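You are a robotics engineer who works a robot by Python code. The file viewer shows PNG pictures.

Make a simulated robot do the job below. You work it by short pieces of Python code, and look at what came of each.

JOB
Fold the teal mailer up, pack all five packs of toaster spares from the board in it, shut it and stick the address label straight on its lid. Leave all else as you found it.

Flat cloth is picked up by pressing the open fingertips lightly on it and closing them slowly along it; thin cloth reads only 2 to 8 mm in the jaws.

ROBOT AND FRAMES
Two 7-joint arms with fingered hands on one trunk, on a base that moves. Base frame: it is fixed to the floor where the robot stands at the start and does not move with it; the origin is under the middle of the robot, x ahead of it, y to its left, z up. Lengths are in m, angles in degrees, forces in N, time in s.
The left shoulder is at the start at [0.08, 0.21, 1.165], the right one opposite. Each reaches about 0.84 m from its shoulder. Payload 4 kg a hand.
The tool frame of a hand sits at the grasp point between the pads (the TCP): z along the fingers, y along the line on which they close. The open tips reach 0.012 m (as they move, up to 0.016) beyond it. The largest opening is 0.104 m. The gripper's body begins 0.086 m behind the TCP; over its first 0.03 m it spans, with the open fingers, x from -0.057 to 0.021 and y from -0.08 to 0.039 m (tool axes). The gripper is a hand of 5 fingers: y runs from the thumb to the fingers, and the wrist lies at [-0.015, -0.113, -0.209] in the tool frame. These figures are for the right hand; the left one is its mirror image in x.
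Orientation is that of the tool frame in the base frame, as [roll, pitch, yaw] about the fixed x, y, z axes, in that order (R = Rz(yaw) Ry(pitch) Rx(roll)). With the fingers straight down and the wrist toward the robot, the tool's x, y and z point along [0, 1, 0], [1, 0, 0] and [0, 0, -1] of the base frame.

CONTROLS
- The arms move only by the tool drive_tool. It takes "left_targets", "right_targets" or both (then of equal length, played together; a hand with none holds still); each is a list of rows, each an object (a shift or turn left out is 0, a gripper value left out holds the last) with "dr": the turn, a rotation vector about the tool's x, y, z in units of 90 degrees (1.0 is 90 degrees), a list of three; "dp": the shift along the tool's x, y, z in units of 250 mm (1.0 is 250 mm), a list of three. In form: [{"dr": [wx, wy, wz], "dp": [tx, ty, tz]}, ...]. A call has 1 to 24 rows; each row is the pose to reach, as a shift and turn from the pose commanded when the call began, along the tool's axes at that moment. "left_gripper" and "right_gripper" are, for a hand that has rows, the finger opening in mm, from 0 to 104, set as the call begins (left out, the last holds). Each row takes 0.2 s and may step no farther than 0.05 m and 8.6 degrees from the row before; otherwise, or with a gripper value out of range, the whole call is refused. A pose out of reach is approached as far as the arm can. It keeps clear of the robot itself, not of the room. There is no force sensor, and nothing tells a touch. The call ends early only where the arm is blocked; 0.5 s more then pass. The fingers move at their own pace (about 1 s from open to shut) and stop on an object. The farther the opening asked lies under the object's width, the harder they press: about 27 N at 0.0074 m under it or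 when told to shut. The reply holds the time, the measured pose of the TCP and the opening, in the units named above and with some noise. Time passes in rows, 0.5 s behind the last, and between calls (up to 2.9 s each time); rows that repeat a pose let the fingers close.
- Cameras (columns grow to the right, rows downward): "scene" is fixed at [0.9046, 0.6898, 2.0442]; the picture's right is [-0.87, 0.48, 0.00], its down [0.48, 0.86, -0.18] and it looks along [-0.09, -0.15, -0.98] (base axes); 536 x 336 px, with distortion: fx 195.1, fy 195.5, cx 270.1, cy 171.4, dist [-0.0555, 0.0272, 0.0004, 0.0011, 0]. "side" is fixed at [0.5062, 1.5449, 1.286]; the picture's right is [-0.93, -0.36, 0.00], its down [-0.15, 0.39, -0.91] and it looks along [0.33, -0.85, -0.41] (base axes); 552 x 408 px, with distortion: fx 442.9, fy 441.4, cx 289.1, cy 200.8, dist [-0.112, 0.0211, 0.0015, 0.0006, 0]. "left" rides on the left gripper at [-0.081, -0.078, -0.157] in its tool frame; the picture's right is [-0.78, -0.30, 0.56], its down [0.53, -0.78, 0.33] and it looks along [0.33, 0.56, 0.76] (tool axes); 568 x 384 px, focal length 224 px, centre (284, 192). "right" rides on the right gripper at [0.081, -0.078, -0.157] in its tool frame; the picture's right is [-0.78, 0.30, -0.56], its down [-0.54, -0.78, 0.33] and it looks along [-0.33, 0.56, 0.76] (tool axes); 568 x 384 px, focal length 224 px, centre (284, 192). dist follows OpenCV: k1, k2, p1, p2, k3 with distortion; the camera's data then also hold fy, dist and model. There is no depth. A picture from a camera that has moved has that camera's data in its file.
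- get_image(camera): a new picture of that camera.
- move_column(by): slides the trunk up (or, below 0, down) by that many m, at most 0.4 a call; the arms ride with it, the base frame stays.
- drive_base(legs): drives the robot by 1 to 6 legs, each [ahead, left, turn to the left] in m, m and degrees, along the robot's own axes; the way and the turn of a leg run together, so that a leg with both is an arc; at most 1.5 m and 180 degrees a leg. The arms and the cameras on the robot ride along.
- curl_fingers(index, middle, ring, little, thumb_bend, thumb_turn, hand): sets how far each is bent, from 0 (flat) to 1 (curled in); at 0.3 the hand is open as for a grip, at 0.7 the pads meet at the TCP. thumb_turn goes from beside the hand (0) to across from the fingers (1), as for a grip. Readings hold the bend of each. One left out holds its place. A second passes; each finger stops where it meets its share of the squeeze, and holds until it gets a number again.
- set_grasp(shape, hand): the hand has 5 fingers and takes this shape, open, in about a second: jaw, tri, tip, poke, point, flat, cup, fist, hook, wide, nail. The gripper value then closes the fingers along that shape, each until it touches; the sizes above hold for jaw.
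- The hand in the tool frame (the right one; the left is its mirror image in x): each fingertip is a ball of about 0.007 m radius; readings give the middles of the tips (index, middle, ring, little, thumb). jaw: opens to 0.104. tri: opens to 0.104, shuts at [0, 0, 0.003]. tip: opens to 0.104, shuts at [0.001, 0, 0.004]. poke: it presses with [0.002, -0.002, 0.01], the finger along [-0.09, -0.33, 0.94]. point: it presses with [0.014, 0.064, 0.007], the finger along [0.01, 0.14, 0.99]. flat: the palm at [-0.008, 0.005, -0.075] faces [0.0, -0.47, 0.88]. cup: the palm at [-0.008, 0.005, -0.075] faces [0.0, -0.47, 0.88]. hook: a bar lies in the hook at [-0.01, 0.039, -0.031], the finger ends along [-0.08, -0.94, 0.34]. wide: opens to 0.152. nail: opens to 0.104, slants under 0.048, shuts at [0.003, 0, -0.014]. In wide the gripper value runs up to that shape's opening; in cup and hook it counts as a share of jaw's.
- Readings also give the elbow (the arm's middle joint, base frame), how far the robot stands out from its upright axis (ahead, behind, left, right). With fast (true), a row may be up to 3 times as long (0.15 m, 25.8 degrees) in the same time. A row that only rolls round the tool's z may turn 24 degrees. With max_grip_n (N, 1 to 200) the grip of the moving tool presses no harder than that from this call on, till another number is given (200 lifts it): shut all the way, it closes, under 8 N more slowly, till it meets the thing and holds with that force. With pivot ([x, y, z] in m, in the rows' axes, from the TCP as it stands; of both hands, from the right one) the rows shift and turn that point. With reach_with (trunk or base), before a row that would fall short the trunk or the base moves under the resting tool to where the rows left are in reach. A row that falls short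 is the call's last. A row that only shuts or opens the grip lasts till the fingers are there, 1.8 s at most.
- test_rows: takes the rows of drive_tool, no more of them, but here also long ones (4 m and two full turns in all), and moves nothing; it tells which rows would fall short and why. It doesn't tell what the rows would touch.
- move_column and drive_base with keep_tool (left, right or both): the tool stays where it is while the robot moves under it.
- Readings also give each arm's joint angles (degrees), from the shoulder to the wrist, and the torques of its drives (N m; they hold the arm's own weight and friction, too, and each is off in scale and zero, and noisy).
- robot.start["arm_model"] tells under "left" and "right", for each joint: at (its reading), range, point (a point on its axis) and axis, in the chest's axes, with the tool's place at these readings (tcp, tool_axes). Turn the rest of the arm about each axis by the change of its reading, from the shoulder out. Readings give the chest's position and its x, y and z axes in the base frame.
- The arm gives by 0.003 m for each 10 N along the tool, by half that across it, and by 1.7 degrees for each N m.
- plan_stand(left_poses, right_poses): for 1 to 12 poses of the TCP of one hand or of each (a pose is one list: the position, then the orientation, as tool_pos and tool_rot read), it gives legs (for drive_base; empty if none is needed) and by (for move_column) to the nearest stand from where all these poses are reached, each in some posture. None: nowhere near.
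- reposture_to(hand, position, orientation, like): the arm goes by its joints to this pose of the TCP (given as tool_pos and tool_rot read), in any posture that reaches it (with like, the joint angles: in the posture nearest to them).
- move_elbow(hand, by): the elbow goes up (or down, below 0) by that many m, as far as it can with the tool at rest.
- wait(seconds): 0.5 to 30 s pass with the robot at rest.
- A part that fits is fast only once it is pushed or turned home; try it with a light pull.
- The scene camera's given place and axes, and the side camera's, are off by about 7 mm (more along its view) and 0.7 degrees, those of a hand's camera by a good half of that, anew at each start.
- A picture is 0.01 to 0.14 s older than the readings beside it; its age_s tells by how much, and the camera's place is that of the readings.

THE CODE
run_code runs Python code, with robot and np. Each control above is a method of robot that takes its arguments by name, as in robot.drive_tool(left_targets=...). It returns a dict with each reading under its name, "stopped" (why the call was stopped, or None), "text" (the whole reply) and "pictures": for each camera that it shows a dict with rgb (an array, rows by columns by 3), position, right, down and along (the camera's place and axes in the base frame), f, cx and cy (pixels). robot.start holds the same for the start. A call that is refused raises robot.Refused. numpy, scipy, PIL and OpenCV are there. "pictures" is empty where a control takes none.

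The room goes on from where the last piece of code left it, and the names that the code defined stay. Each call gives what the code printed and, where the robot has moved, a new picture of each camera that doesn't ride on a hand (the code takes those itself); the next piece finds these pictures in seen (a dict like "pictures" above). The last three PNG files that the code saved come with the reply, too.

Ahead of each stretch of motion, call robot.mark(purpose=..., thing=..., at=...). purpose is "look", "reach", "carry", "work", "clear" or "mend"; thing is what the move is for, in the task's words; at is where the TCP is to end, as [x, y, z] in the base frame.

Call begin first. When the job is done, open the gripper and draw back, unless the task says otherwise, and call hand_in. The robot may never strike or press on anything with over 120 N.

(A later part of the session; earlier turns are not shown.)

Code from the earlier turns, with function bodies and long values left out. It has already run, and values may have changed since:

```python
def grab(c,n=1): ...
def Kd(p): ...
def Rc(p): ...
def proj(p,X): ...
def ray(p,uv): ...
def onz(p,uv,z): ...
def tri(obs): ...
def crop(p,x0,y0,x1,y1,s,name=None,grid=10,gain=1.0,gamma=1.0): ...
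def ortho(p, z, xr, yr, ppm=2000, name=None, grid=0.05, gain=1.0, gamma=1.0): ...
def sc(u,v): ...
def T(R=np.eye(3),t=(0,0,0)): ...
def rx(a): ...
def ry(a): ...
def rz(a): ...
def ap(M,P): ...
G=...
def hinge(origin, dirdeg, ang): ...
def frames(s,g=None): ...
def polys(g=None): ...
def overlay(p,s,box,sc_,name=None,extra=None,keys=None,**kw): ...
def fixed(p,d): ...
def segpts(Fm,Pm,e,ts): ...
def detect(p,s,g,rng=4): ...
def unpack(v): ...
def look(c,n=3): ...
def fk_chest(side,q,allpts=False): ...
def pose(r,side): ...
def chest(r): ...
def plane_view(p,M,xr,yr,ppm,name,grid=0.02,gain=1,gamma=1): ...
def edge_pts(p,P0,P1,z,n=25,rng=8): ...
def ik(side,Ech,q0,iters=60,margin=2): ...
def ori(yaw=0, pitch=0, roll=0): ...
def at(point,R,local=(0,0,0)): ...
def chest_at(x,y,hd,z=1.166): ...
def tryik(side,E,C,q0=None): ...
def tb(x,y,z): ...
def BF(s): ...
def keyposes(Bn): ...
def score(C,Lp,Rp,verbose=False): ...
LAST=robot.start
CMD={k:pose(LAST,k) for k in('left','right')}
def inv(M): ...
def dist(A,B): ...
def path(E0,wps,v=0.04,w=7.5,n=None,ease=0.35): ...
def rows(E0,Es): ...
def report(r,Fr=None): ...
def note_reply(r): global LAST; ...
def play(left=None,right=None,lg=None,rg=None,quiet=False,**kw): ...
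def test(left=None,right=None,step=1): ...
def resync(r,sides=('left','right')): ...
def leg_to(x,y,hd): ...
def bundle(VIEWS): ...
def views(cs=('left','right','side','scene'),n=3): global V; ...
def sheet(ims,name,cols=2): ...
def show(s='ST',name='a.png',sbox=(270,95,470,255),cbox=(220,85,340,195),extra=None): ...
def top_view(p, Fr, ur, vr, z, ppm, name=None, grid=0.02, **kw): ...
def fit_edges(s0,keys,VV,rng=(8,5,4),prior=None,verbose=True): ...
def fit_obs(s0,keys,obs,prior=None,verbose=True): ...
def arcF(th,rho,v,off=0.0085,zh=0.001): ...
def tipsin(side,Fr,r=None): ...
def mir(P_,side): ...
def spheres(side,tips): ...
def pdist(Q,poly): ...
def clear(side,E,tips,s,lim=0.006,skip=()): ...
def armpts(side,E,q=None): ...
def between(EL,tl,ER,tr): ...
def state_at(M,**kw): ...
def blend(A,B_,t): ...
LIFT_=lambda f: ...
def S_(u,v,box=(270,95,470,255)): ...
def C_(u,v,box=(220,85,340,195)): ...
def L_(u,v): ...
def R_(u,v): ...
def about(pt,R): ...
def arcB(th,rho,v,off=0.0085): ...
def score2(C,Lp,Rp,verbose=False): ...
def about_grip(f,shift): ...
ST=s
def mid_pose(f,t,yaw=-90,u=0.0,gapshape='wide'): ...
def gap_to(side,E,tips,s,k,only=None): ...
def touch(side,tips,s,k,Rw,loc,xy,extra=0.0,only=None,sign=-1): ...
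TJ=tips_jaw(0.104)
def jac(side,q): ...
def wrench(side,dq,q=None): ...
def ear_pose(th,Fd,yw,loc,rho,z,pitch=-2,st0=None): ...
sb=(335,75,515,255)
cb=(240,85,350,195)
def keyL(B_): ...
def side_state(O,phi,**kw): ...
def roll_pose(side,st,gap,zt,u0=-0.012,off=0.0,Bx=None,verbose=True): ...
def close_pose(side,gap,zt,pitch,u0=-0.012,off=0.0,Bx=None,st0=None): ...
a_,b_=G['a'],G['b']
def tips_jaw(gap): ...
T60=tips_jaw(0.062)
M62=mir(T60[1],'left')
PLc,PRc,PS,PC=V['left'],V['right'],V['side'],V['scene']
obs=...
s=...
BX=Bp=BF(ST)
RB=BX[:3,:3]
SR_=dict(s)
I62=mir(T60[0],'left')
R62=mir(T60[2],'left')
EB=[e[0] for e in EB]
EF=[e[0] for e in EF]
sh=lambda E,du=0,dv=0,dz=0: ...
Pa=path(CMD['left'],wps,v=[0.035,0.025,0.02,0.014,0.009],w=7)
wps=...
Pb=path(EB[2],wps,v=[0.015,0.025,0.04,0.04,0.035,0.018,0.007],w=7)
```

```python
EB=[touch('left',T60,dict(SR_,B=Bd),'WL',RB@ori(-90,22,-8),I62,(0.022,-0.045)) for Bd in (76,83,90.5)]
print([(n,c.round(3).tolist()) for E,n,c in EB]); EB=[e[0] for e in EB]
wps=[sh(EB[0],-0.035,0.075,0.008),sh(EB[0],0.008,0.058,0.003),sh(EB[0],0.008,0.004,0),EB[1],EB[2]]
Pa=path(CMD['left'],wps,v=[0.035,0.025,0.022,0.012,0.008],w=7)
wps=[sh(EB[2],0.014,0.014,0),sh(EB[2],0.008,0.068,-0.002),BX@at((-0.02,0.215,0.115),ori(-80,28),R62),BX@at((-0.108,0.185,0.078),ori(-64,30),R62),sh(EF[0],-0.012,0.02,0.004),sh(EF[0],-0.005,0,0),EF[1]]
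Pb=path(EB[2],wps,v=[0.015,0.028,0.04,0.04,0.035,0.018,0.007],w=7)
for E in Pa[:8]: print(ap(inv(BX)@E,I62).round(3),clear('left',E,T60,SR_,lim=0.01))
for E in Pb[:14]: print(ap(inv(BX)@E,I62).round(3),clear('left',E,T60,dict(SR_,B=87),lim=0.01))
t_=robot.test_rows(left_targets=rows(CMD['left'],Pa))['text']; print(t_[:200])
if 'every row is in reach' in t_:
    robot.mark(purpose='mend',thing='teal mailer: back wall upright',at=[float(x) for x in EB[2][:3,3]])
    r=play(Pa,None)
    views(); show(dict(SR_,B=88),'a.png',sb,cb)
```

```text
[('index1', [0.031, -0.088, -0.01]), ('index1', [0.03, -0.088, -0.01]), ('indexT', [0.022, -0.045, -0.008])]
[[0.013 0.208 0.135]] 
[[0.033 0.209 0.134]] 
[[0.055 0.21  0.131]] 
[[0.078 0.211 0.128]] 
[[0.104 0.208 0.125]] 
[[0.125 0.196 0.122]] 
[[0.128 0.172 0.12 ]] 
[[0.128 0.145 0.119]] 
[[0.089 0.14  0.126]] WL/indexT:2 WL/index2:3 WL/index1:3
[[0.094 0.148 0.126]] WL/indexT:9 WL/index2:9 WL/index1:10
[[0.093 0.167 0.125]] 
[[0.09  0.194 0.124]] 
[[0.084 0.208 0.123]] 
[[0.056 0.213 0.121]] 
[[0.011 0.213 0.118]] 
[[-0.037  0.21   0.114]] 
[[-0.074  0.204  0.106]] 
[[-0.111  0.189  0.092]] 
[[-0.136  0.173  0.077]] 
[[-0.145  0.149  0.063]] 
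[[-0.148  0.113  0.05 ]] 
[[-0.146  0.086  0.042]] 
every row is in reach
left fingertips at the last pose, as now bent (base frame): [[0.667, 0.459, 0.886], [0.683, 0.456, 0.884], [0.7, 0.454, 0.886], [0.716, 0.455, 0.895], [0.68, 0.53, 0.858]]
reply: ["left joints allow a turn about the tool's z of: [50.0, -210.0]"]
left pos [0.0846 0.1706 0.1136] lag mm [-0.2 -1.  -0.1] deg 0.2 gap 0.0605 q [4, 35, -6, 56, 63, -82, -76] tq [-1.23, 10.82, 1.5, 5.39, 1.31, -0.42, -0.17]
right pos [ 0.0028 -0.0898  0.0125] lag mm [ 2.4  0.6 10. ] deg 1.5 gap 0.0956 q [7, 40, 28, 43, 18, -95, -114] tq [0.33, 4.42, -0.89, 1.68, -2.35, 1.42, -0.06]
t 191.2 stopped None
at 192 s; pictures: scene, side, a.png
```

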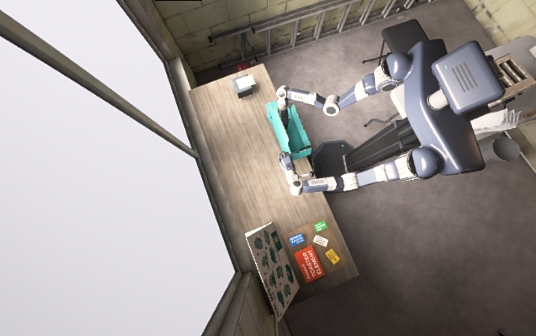

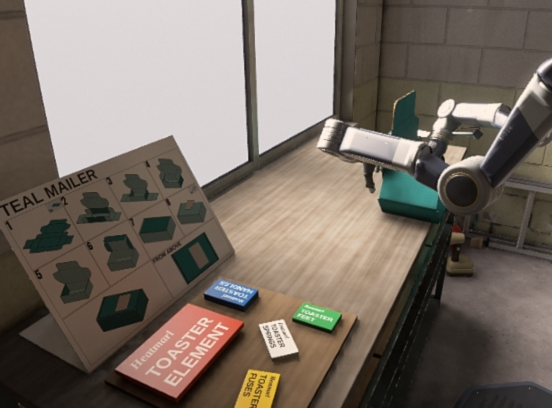

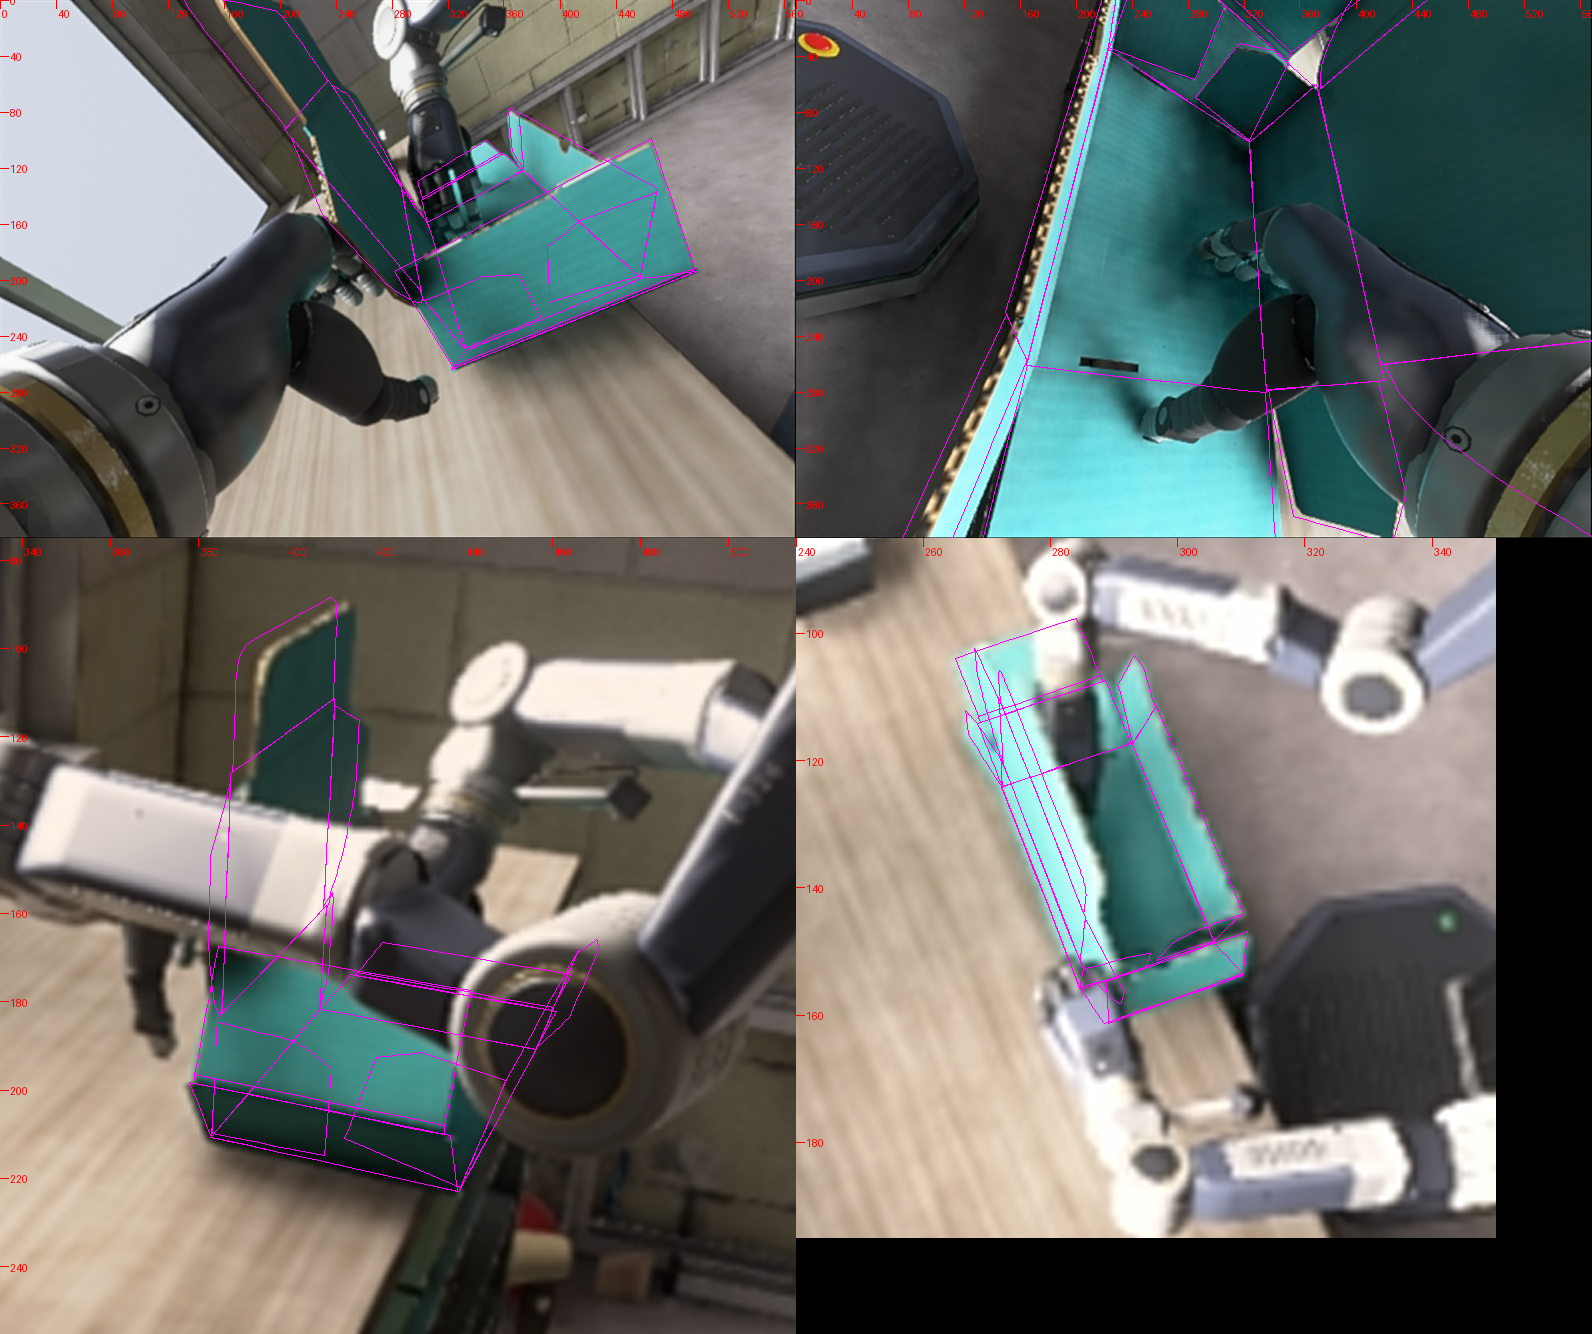

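```python
t_=robot.test_rows(left_targets=rows(CMD['left'],Pb))['text']; print(t_[:200])
if 'every row is in reach' in t_:
    robot.mark(purpose='mend',thing='teal mailer: front wall upright',at=[float(x) for x in EF[1][:3,3]])
    r=play(Pb,None)
    views(); show(dict(SR_,B=87,F=90),'a.png',sb,cb)
```

```text
every row is in reach
left fingertips at the last pose, as now bent (base frame): [[0.456, 0.422, 0.806], [0.472, 0.428, 0.805], [0.486, 0.436, 0.809], [0.499, 0.445, 0.82], [0.436, 0.485, 0.767]]
reply: ["left joints allow a turn about the tool's z of: [300.0, 0.0]"]
left pos [-0.1353  0.0997  0.0287] lag mm [0.  0.7 0.7] deg 0.2 gap 0.0605 q [28, -28, -42, 91, 58, -25, -89] tq [-0.24, -1.15, -0.62, 6.3, 0.6, 0.23, -0.16]
right pos [ 0.0034 -0.09    0.0118] lag mm [3.  0.3 9.3] deg 1.6 gap 0.1081 q [7, 40, 28, 43, 17, -94, -114] tq [0.44, 4.48, -0.82, 1.35, -2.42, 0.9, -0.01]
t 197.9 stopped None
at 198 s; pictures: scene, side, a.png
```

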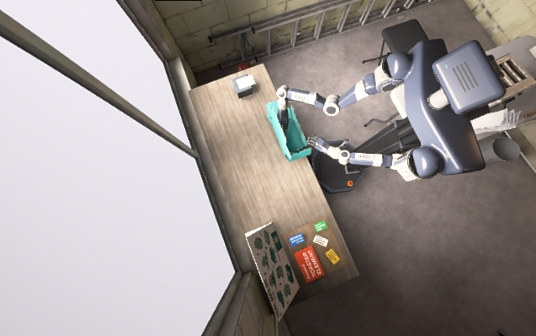

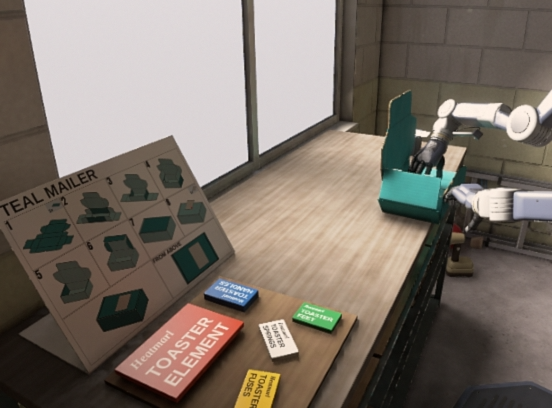

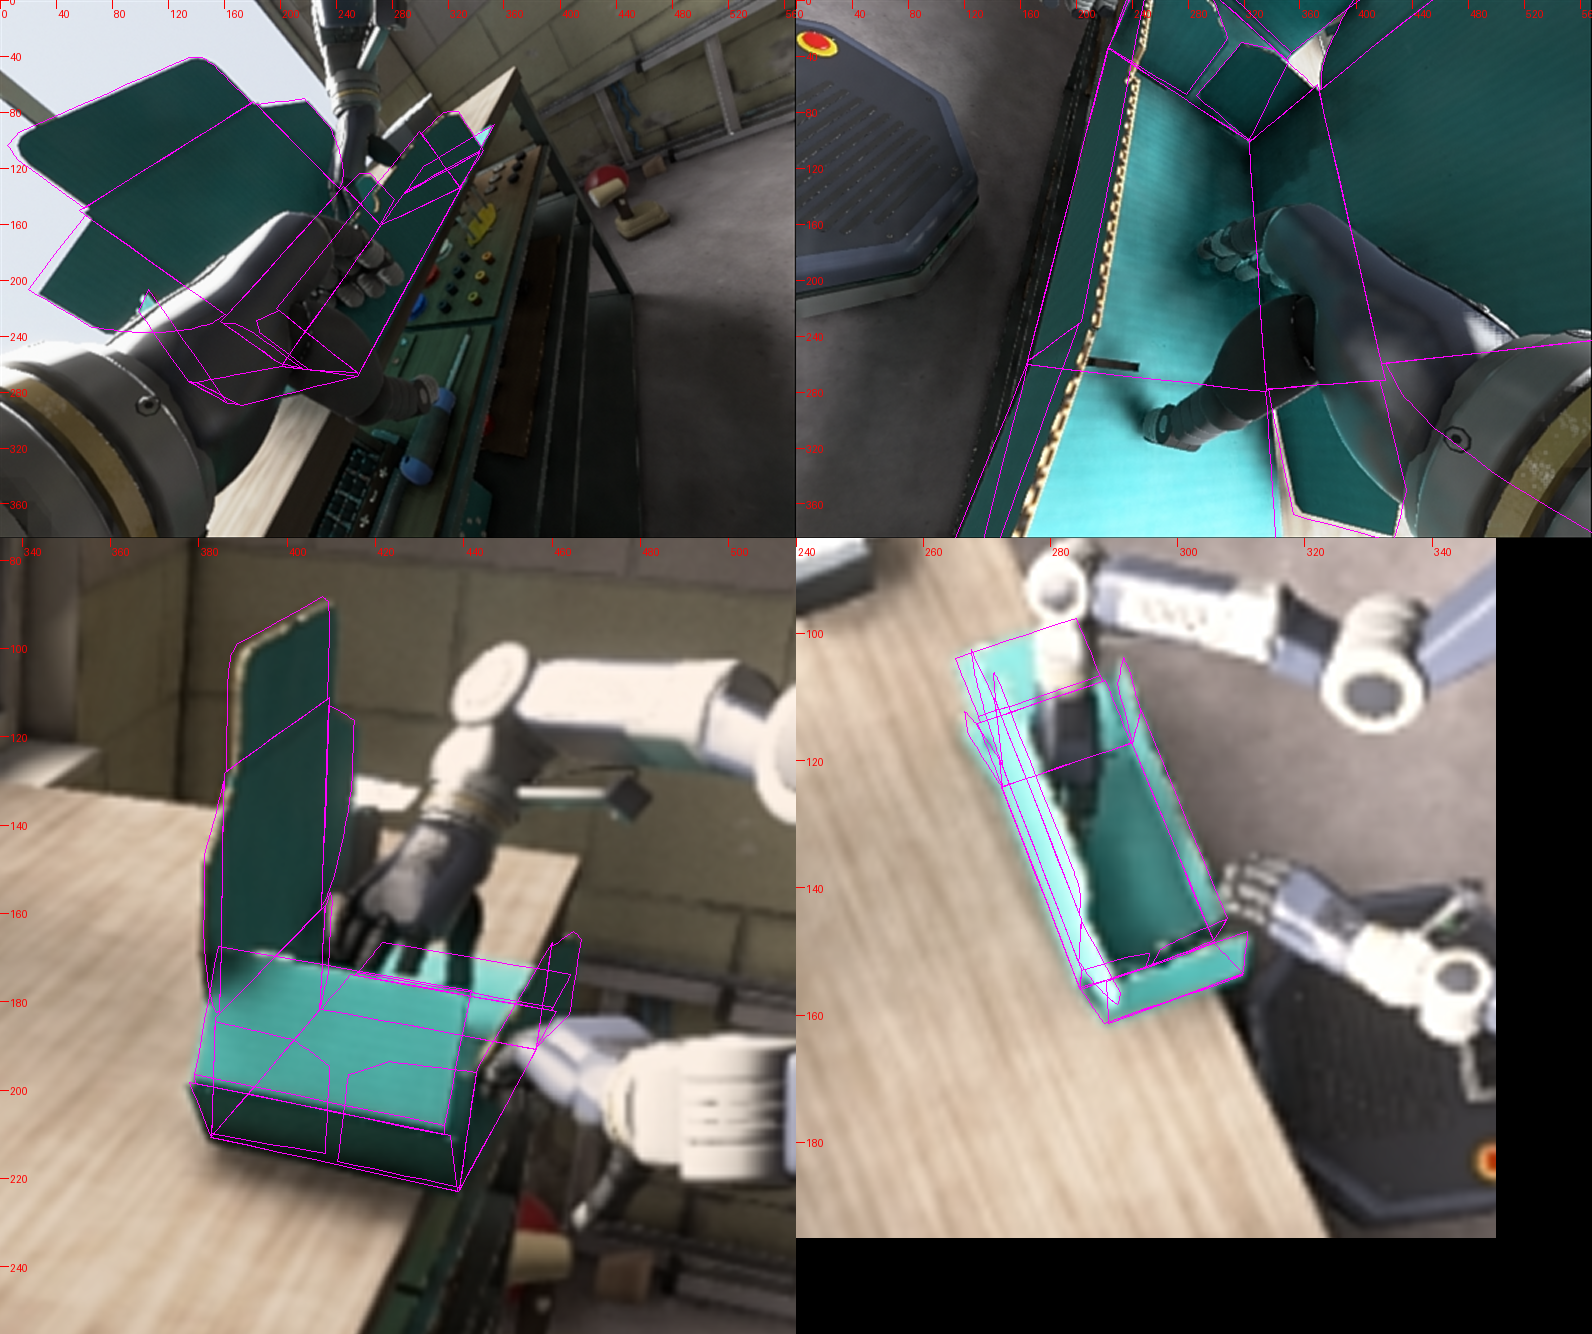

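```python
RS=dict(F=84,B=87,FL=90,BL=90)
E72=roll_pose('left',side_state(90,72,**RS),0.062,0.055,off=0.0)
wps=[sh(EF[1],-0.016,0.003,0.002),sh(EF[1],-0.022,0.05,0.018),BX@at((-0.095,0.195,0.085),ori(-72,40),R62),BX@at((-0.012,0.203,0.096),ori(-88,51),M62),BX@at((-0.001,0.177,0.098),ori(-90,53),M62),
     BX@at((-0.001,0.15,0.104),ori(-90,54),M62),BX@at((-0.001,0.125,0.109),ori(-90,54),M62),BX@at((-0.001,0.10,0.112),ori(-90,51),M62),E72]
P1=path(CMD['left'],wps,v=[0.014,0.035,0.04,0.035,0.018,0.014,0.013,0.012,0.01],w=7,ease=0.2); print(len(P1))
for E in P1[:15]: print(ap(inv(BX)@E,M62).round(3),clear('left',E,T60,dict(SR_,B=87,F=83),lim=0.01))
t_=robot.test_rows(left_targets=rows(CMD['left'],P1[:24]))['text']; print(t_[:200])
```

```text
phi  72 gap 62 pitch  45.8 middleT [ 0.047  0.001 -0.008] tip [[-0.001  0.076  0.11 ]] OL/thumbT:0 FL/thumbT:2 OL/thumb:8 [  22.   17.  -40.   62.  101.  -62. -102.]
19
[[-0.121  0.076  0.045]] F/littleT:6 F/little2:8
[[-0.125  0.088  0.049]] F/littleT:10
[[-0.129  0.122  0.061]] 
[[-0.13   0.151  0.069]] 
[[-0.121  0.179  0.077]] 
[[-0.103  0.189  0.083]] 
[[-0.066  0.195  0.089]] 
[[-0.026  0.201  0.093]] 
[[-0.01   0.202  0.096]] 
[[-0.002  0.182  0.098]] IL/middleT:5 IL/indexT:6 IL/ringT:9
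[[-0.     0.167  0.1  ]] IL/middleT:-8 IL/indexT:-8 IL/ringT:-5 IL/middle2:-1 IL/index2:0 IL/ring2:2 IL/littleT:7
[[-0.001  0.153  0.103]] IL/ring2:-8 IL/middle2:-6 IL/index2:-5 IL/littleT:-4 IL/ringT:-1 IL/indexT:2 IL/middleT:3
[[-0.001  0.14   0.106]] IL/little2:-8 IL/index2:-8 IL/middle2:-7 IL/ring2:-5 IL/littleT:-1 IL/middle1:4 IL/index1:6
[[-0.001  0.128  0.109]] IL/ring2:-7 IL/index2:-6 IL/little2:-5 IL/index1:-5 IL/middle2:-2 OL/thumbT:-1 IL/ring1:0
[[-0.001  0.115  0.111]] OL/thumb:-9 IL/little2:-8 OL/thumbT:-7 SL/thumb:-7 IL/thumb:-6 IL/index1:-3 IL/little1:-2
every row is in reach
left fingertips at the last pose, as now bent (base frame): [[0.561, 0.415, 0.871], [0.578, 0.413, 0.871], [0.594, 0.413, 0.875], [0.61, 0.419, 0.884], [0.575, 0.468, 0.816]]
at 198 s; pictures: scene, side
```

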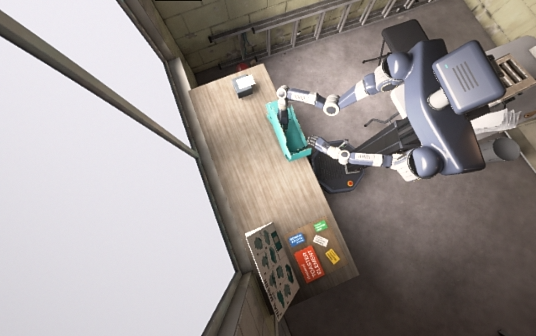

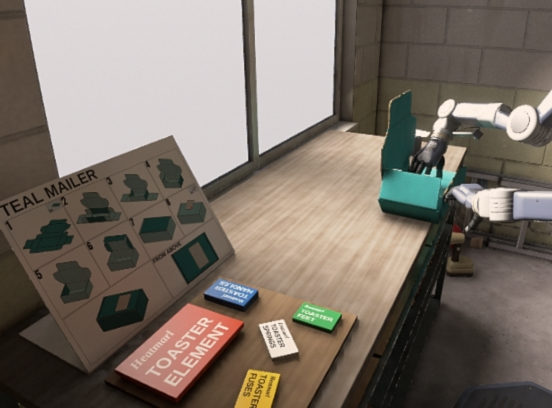

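```python
robot.mark(purpose='work',thing='teal mailer: left side wall',at=[float(x) for x in E72[:3,3]])
r=play(P1,None)
print(tipsin('left',BX).round(3))
views(); show(side_state(90,72,**RS),'a.png',sb,cb)
sheet([crop(V['right'],200,0,440,130,5,gamma=0.5,grid=20),crop(V['left'],190,130,440,370,4.8,gamma=0.6,grid=20)],'b.png',cols=1)
```

```text
reply: ["left joints allow a turn about the tool's z of: [110.0, -50.0]"]
left pos [-0.0119  0.1055  0.0849] lag mm [ 0.1  0.2 -0.3] deg 0.4 gap 0.0611 q [-3, 14, -4, 63, 89, -69, -102] tq [-1.52, 7.46, 0.72, 5.17, 1.19, -0.23, -0.19]
right pos [ 0.0036 -0.0896  0.0116] lag mm [3.2 0.8 9.1] deg 1.6 gap 0.108 q [7, 40, 28, 43, 17, -94, -114] tq [0.28, 4.28, -0.7, 1.74, -2.27, 0.89, 0.15]
t 202.9 stopped None
[[-0.018  0.078  0.109]
 [-0.001  0.076  0.11 ]
 [ 0.015  0.081  0.111]
 [ 0.029  0.089  0.121]
 [-0.012  0.13   0.055]]
at 203 s; pictures: scene, side, a.png, b.png
```

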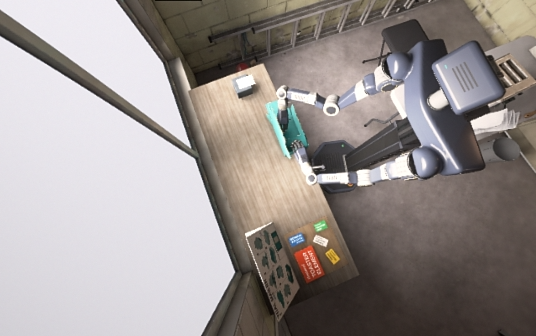

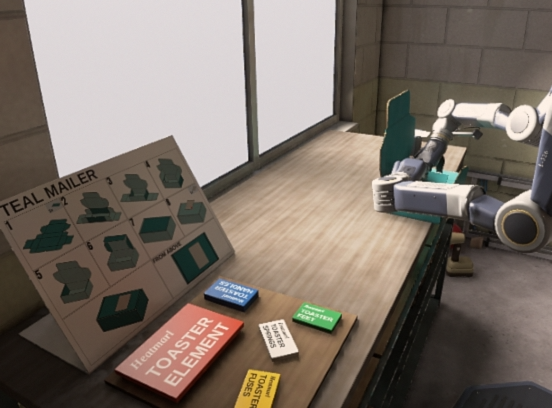

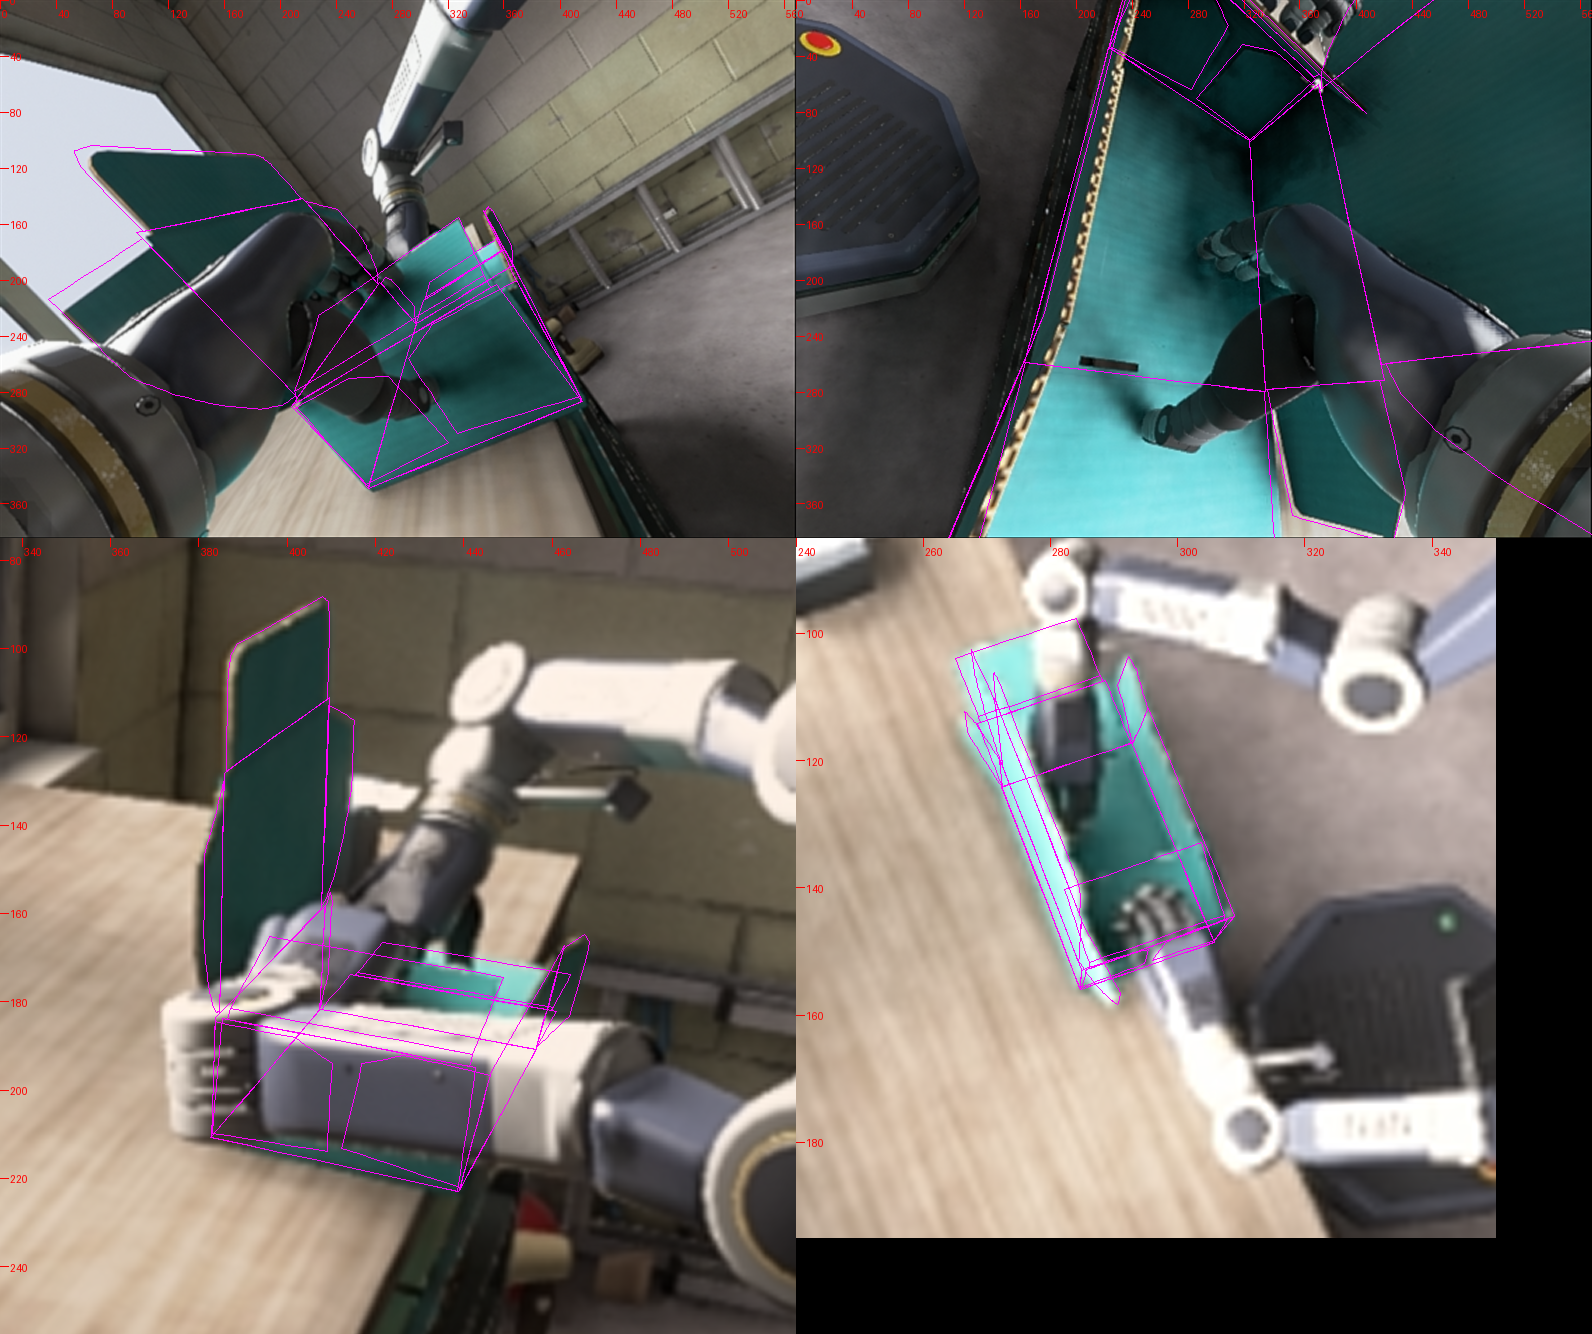

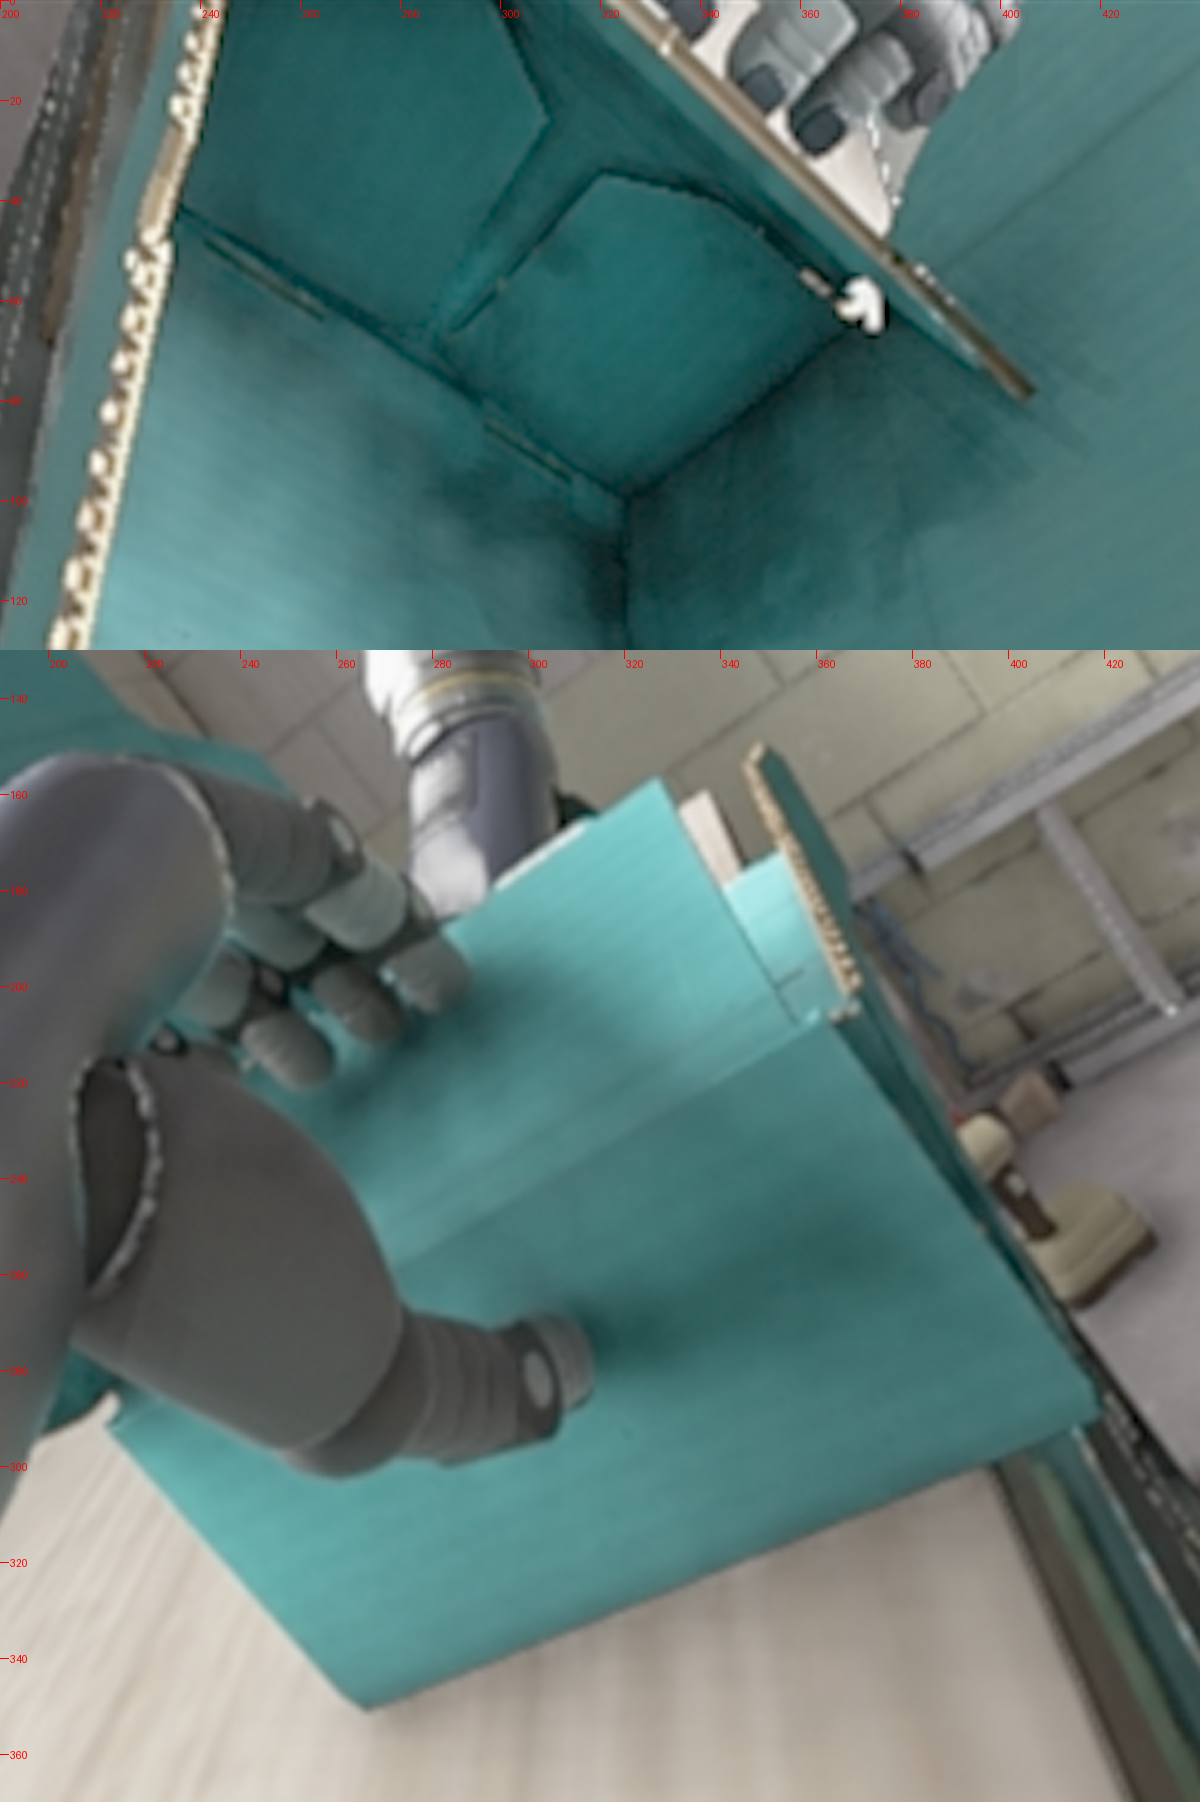

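```python
ST.update(F=85,B=87,FL=91,BL=91)
wX=[roll_pose('left',side_state(90,90,**RS),0.062,0.05,off=0.0),close_pose('left',0.062,0.044,27),close_pose('left',0.062,0.04,20,off=0.0015)]
P1=path(CMD['left'],wX,v=0.009,w=4,ease=0.3); print(len(P1)); test(P1,None)
robot.mark(purpose='work',thing='teal mailer: left inner wall',at=[float(x) for x in wX[-1][:3,3]])
r=play(P1,None)
print(tipsin('left',BX).round(3))
views(); show(side_state(90,116),'a.png',sb,cb)
```

```text
phi  90 gap 62 pitch  36.4 middleT [ 0.049  0.001 -0.008] tip [[-0.001  0.068  0.095]] OL/thumbT:0 FL/thumbT:2 OL/thumb:6 FL/thumb:8 [ -4.  15.  -7.  67.  77. -66. -92.]
gap 62 zt 0.044 pitch 27 -> phi 107 middleT [ 0.055  0.001 -0.008] TCP [[-0.012  0.097  0.064]] OL/thumbT:0 FL/thumbT:2 OL/thumb:4 FL/thumb:6 [ -5.  17. -10.  69.  66. -64. -82.]
gap 62 zt 0.040 pitch 20 -> phi 117 middleT [ 0.059  0.001 -0.007] TCP [[-0.012  0.096  0.056]] OL/thumbT:1 FL/thumbT:3 OL/thumb:4 FL/thumb:6 [ -6.  18. -12.  70.  58. -64. -74.]
8
left every row is in reach
left fingertips at the last pose, as now bent (base frame): [[0.559, 0.403, 0.825], [0.575, 0.396, 0.826], [0.592, 0.4, 0.828], [0.607, 0.4, 0.84], [0.575, 0.469, 0.801]]
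reply: ["left joints allow a turn about the tool's z of: [130.0, -230.0]"]
left pos [-0.0121  0.0959  0.0572] lag mm [-0.1 -0.4  1.6] deg 0.6 gap 0.0581 q [-6, 18, -12, 71, 58, -63, -74] tq [-0.58, 7.86, 1.08, 5.44, 0.56, 0.37, -0.14]
right pos [ 0.0034 -0.0897  0.0116] lag mm [3.  0.6 9.1] deg 1.4 gap 0.109 q [7, 40, 28, 43, 17, -94, -114] tq [0.35, 4.59, -0.63, 1.51, -2.25, 1.06, 0.12]
t 205.0 stopped None
[[-0.017  0.061  0.066]
 [-0.001  0.061  0.066]
 [ 0.016  0.067  0.068]
 [ 0.03   0.07   0.08 ]
 [-0.013  0.131  0.041]]
at 205 s; pictures: scene, side, a.png
```

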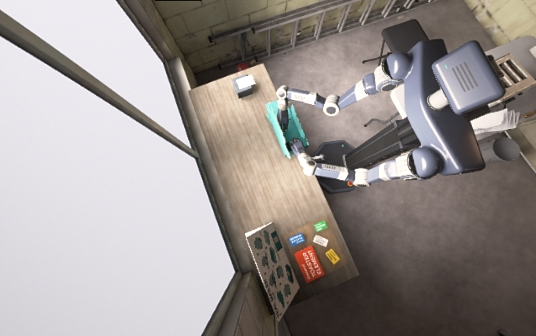

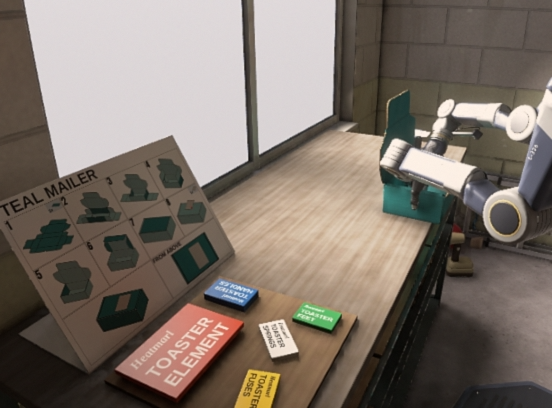

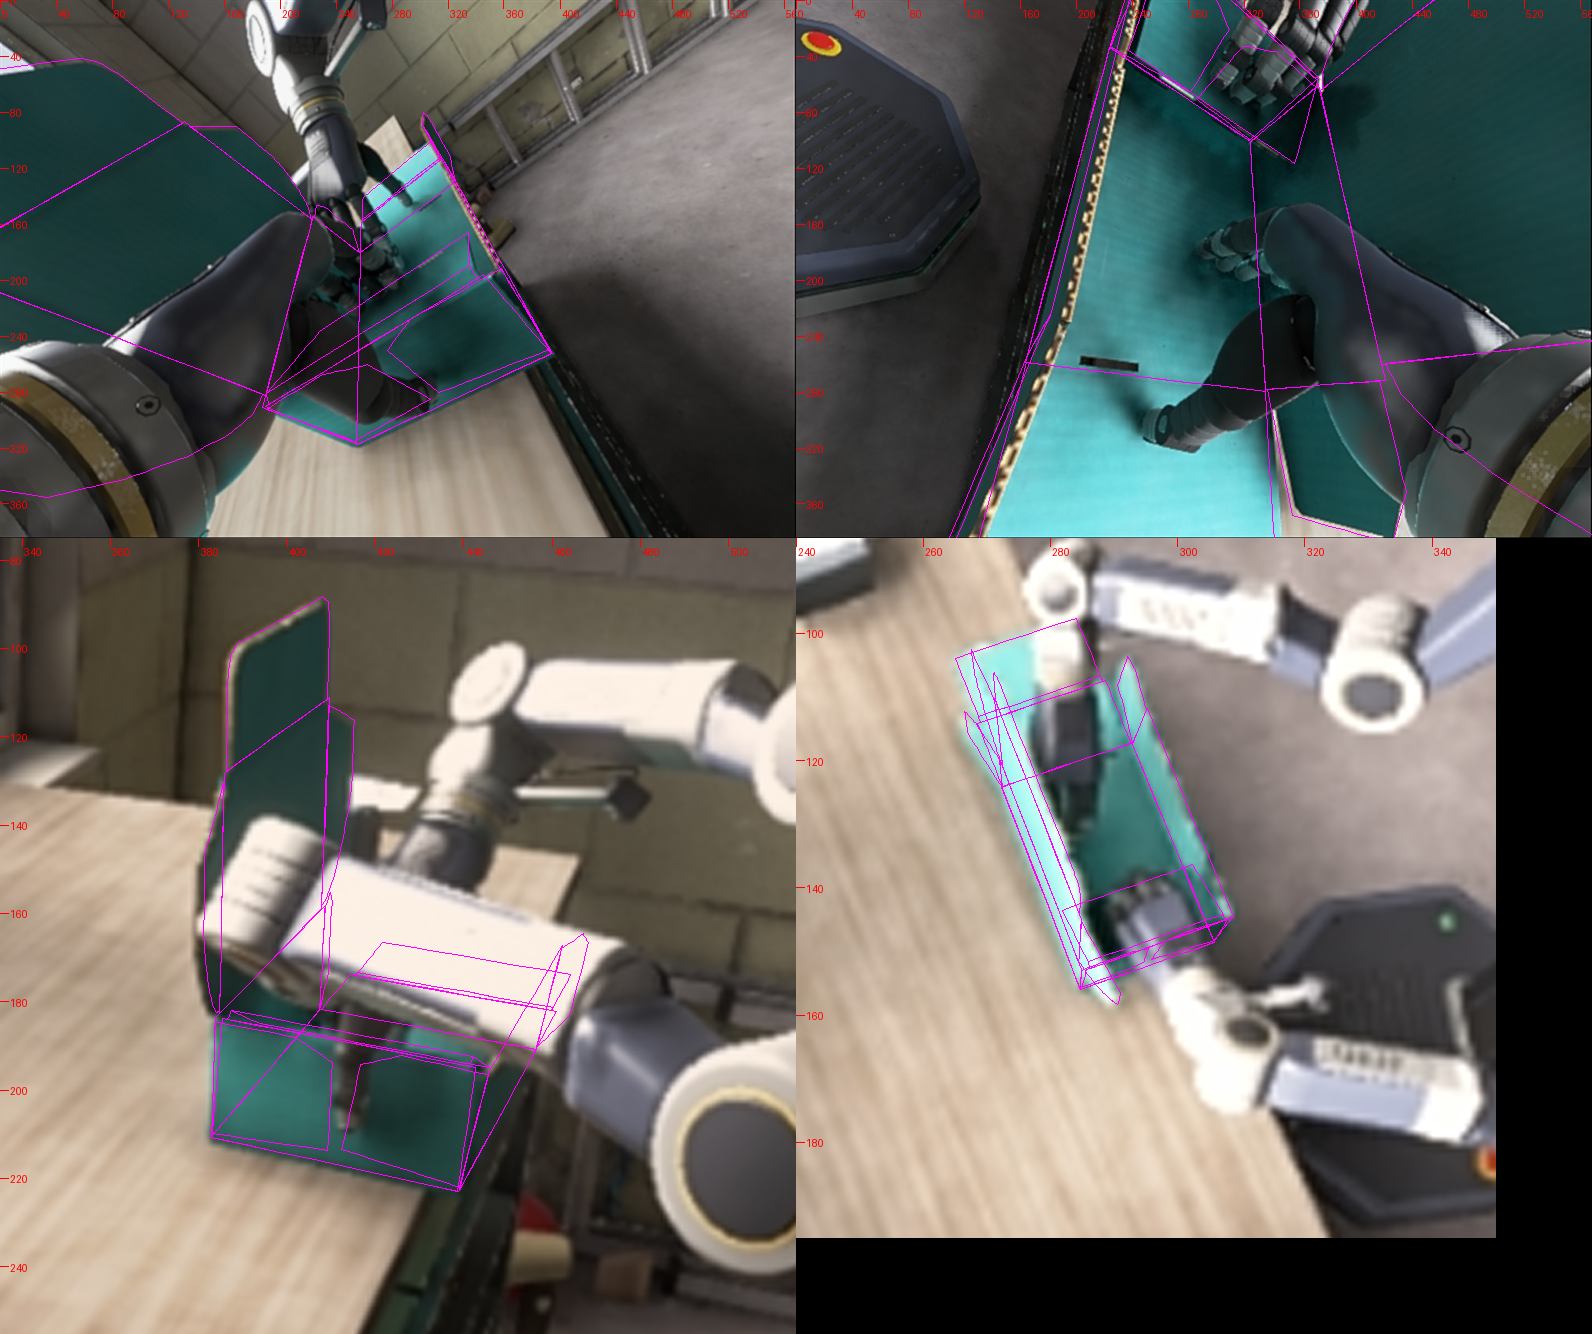

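```python
E1=close_pose('left',0.038,0.036,12,off=0.002); E2=close_pose('left',0.019,0.030,3,off=0.001)
robot.mark(purpose='work',thing='teal mailer: left inner wall',at=[float(x) for x in E2[:3,3]])
r=play(path(CMD['left'],[E1],n=2,ease=0)+[E1],None,lg=38)
print(tipsin('left',BX).round(3))
if dist(pose(r,'left'),CMD['left'])[0]<0.006:
    r=play(path(CMD['left'],[E2],n=2,ease=0)+[E2],None,lg=19)
    print(tipsin('left',BX).round(3))
views(); show(side_state(90,168),'a.png',sb,cb)
crop(V['right'],200,0,440,130,6,'b.png',gamma=0.5,grid=20)
```

```text
gap 38 zt 0.036 pitch 12 -> phi 147 middleT [ 0.05   0.001 -0.008] TCP [[-0.012  0.107  0.044]] OL/thumbT:2 FL/thumbT:4 OL/thumb:4 FL/thumb:6 [ -7.  20. -14.  70.  49. -66. -67.]
gap 19 zt 0.030 pitch 3 -> phi 170 middleT [ 0.054  0.001 -0.008] TCP [[-0.012  0.114  0.034]] OL/thumbT:1 FL/thumbT:3 OL/thumb:3 FL/thumb:4 SL/thumb:8 [ -8.  22. -16.  69.  40. -68. -60.]
reply: ["left joints allow a turn about the tool's z of: [120.0, -220.0]"]
left pos [-0.0133  0.1081  0.0438] lag mm [-1.3  1.3 -0.4] deg 0.2 gap 0.0343 q [-7, 19, -14, 71, 49, -66, -68] tq [-1.36, 9.79, 1.16, 6.65, 1.65, 0.66, -0.14]
right pos [ 0.0035 -0.0901  0.0119] lag mm [3.1 0.2 9.4] deg 1.7 gap 0.109 q [8, 40, 28, 43, 18, -95, -114] tq [-0.19, 4.39, -0.9, 1.22, -2.15, 1.07, 0.16]
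t 206.8 stopped None
[[-0.02   0.087  0.045]
 [-0.002  0.086  0.046]
 [ 0.014  0.082  0.05 ]
 [ 0.029  0.089  0.059]
 [-0.013  0.131  0.037]]
reply: ["left joints allow a turn about the tool's z of: [90.0, -190.0]"]
left pos [-0.0122  0.1176  0.0359] lag mm [-0.2  3.2  2.2] deg 0.2 gap 0.0195 q [-8, 22, -16, 70, 40, -69, -60] tq [-2.79, 9.21, 0.41, 5.48, 1.47, 1.45, -0.17]
right pos [ 0.0036 -0.0908  0.012 ] lag mm [ 3.2 -0.4  9.5] deg 1.5 gap 0.1084 q [8, 40, 28, 42, 17, -94, -114] tq [0.02, 5.11, -0.7, 0.76, -2.02, 0.56, 0.12]
t 207.9 stopped None
[[-0.018  0.107  0.034]
 [-0.001  0.105  0.035]
 [ 0.015  0.098  0.038]
 [ 0.029  0.104  0.048]
 [-0.013  0.13   0.035]]
at 208 s; pictures: scene, side, a.png, b.png
```

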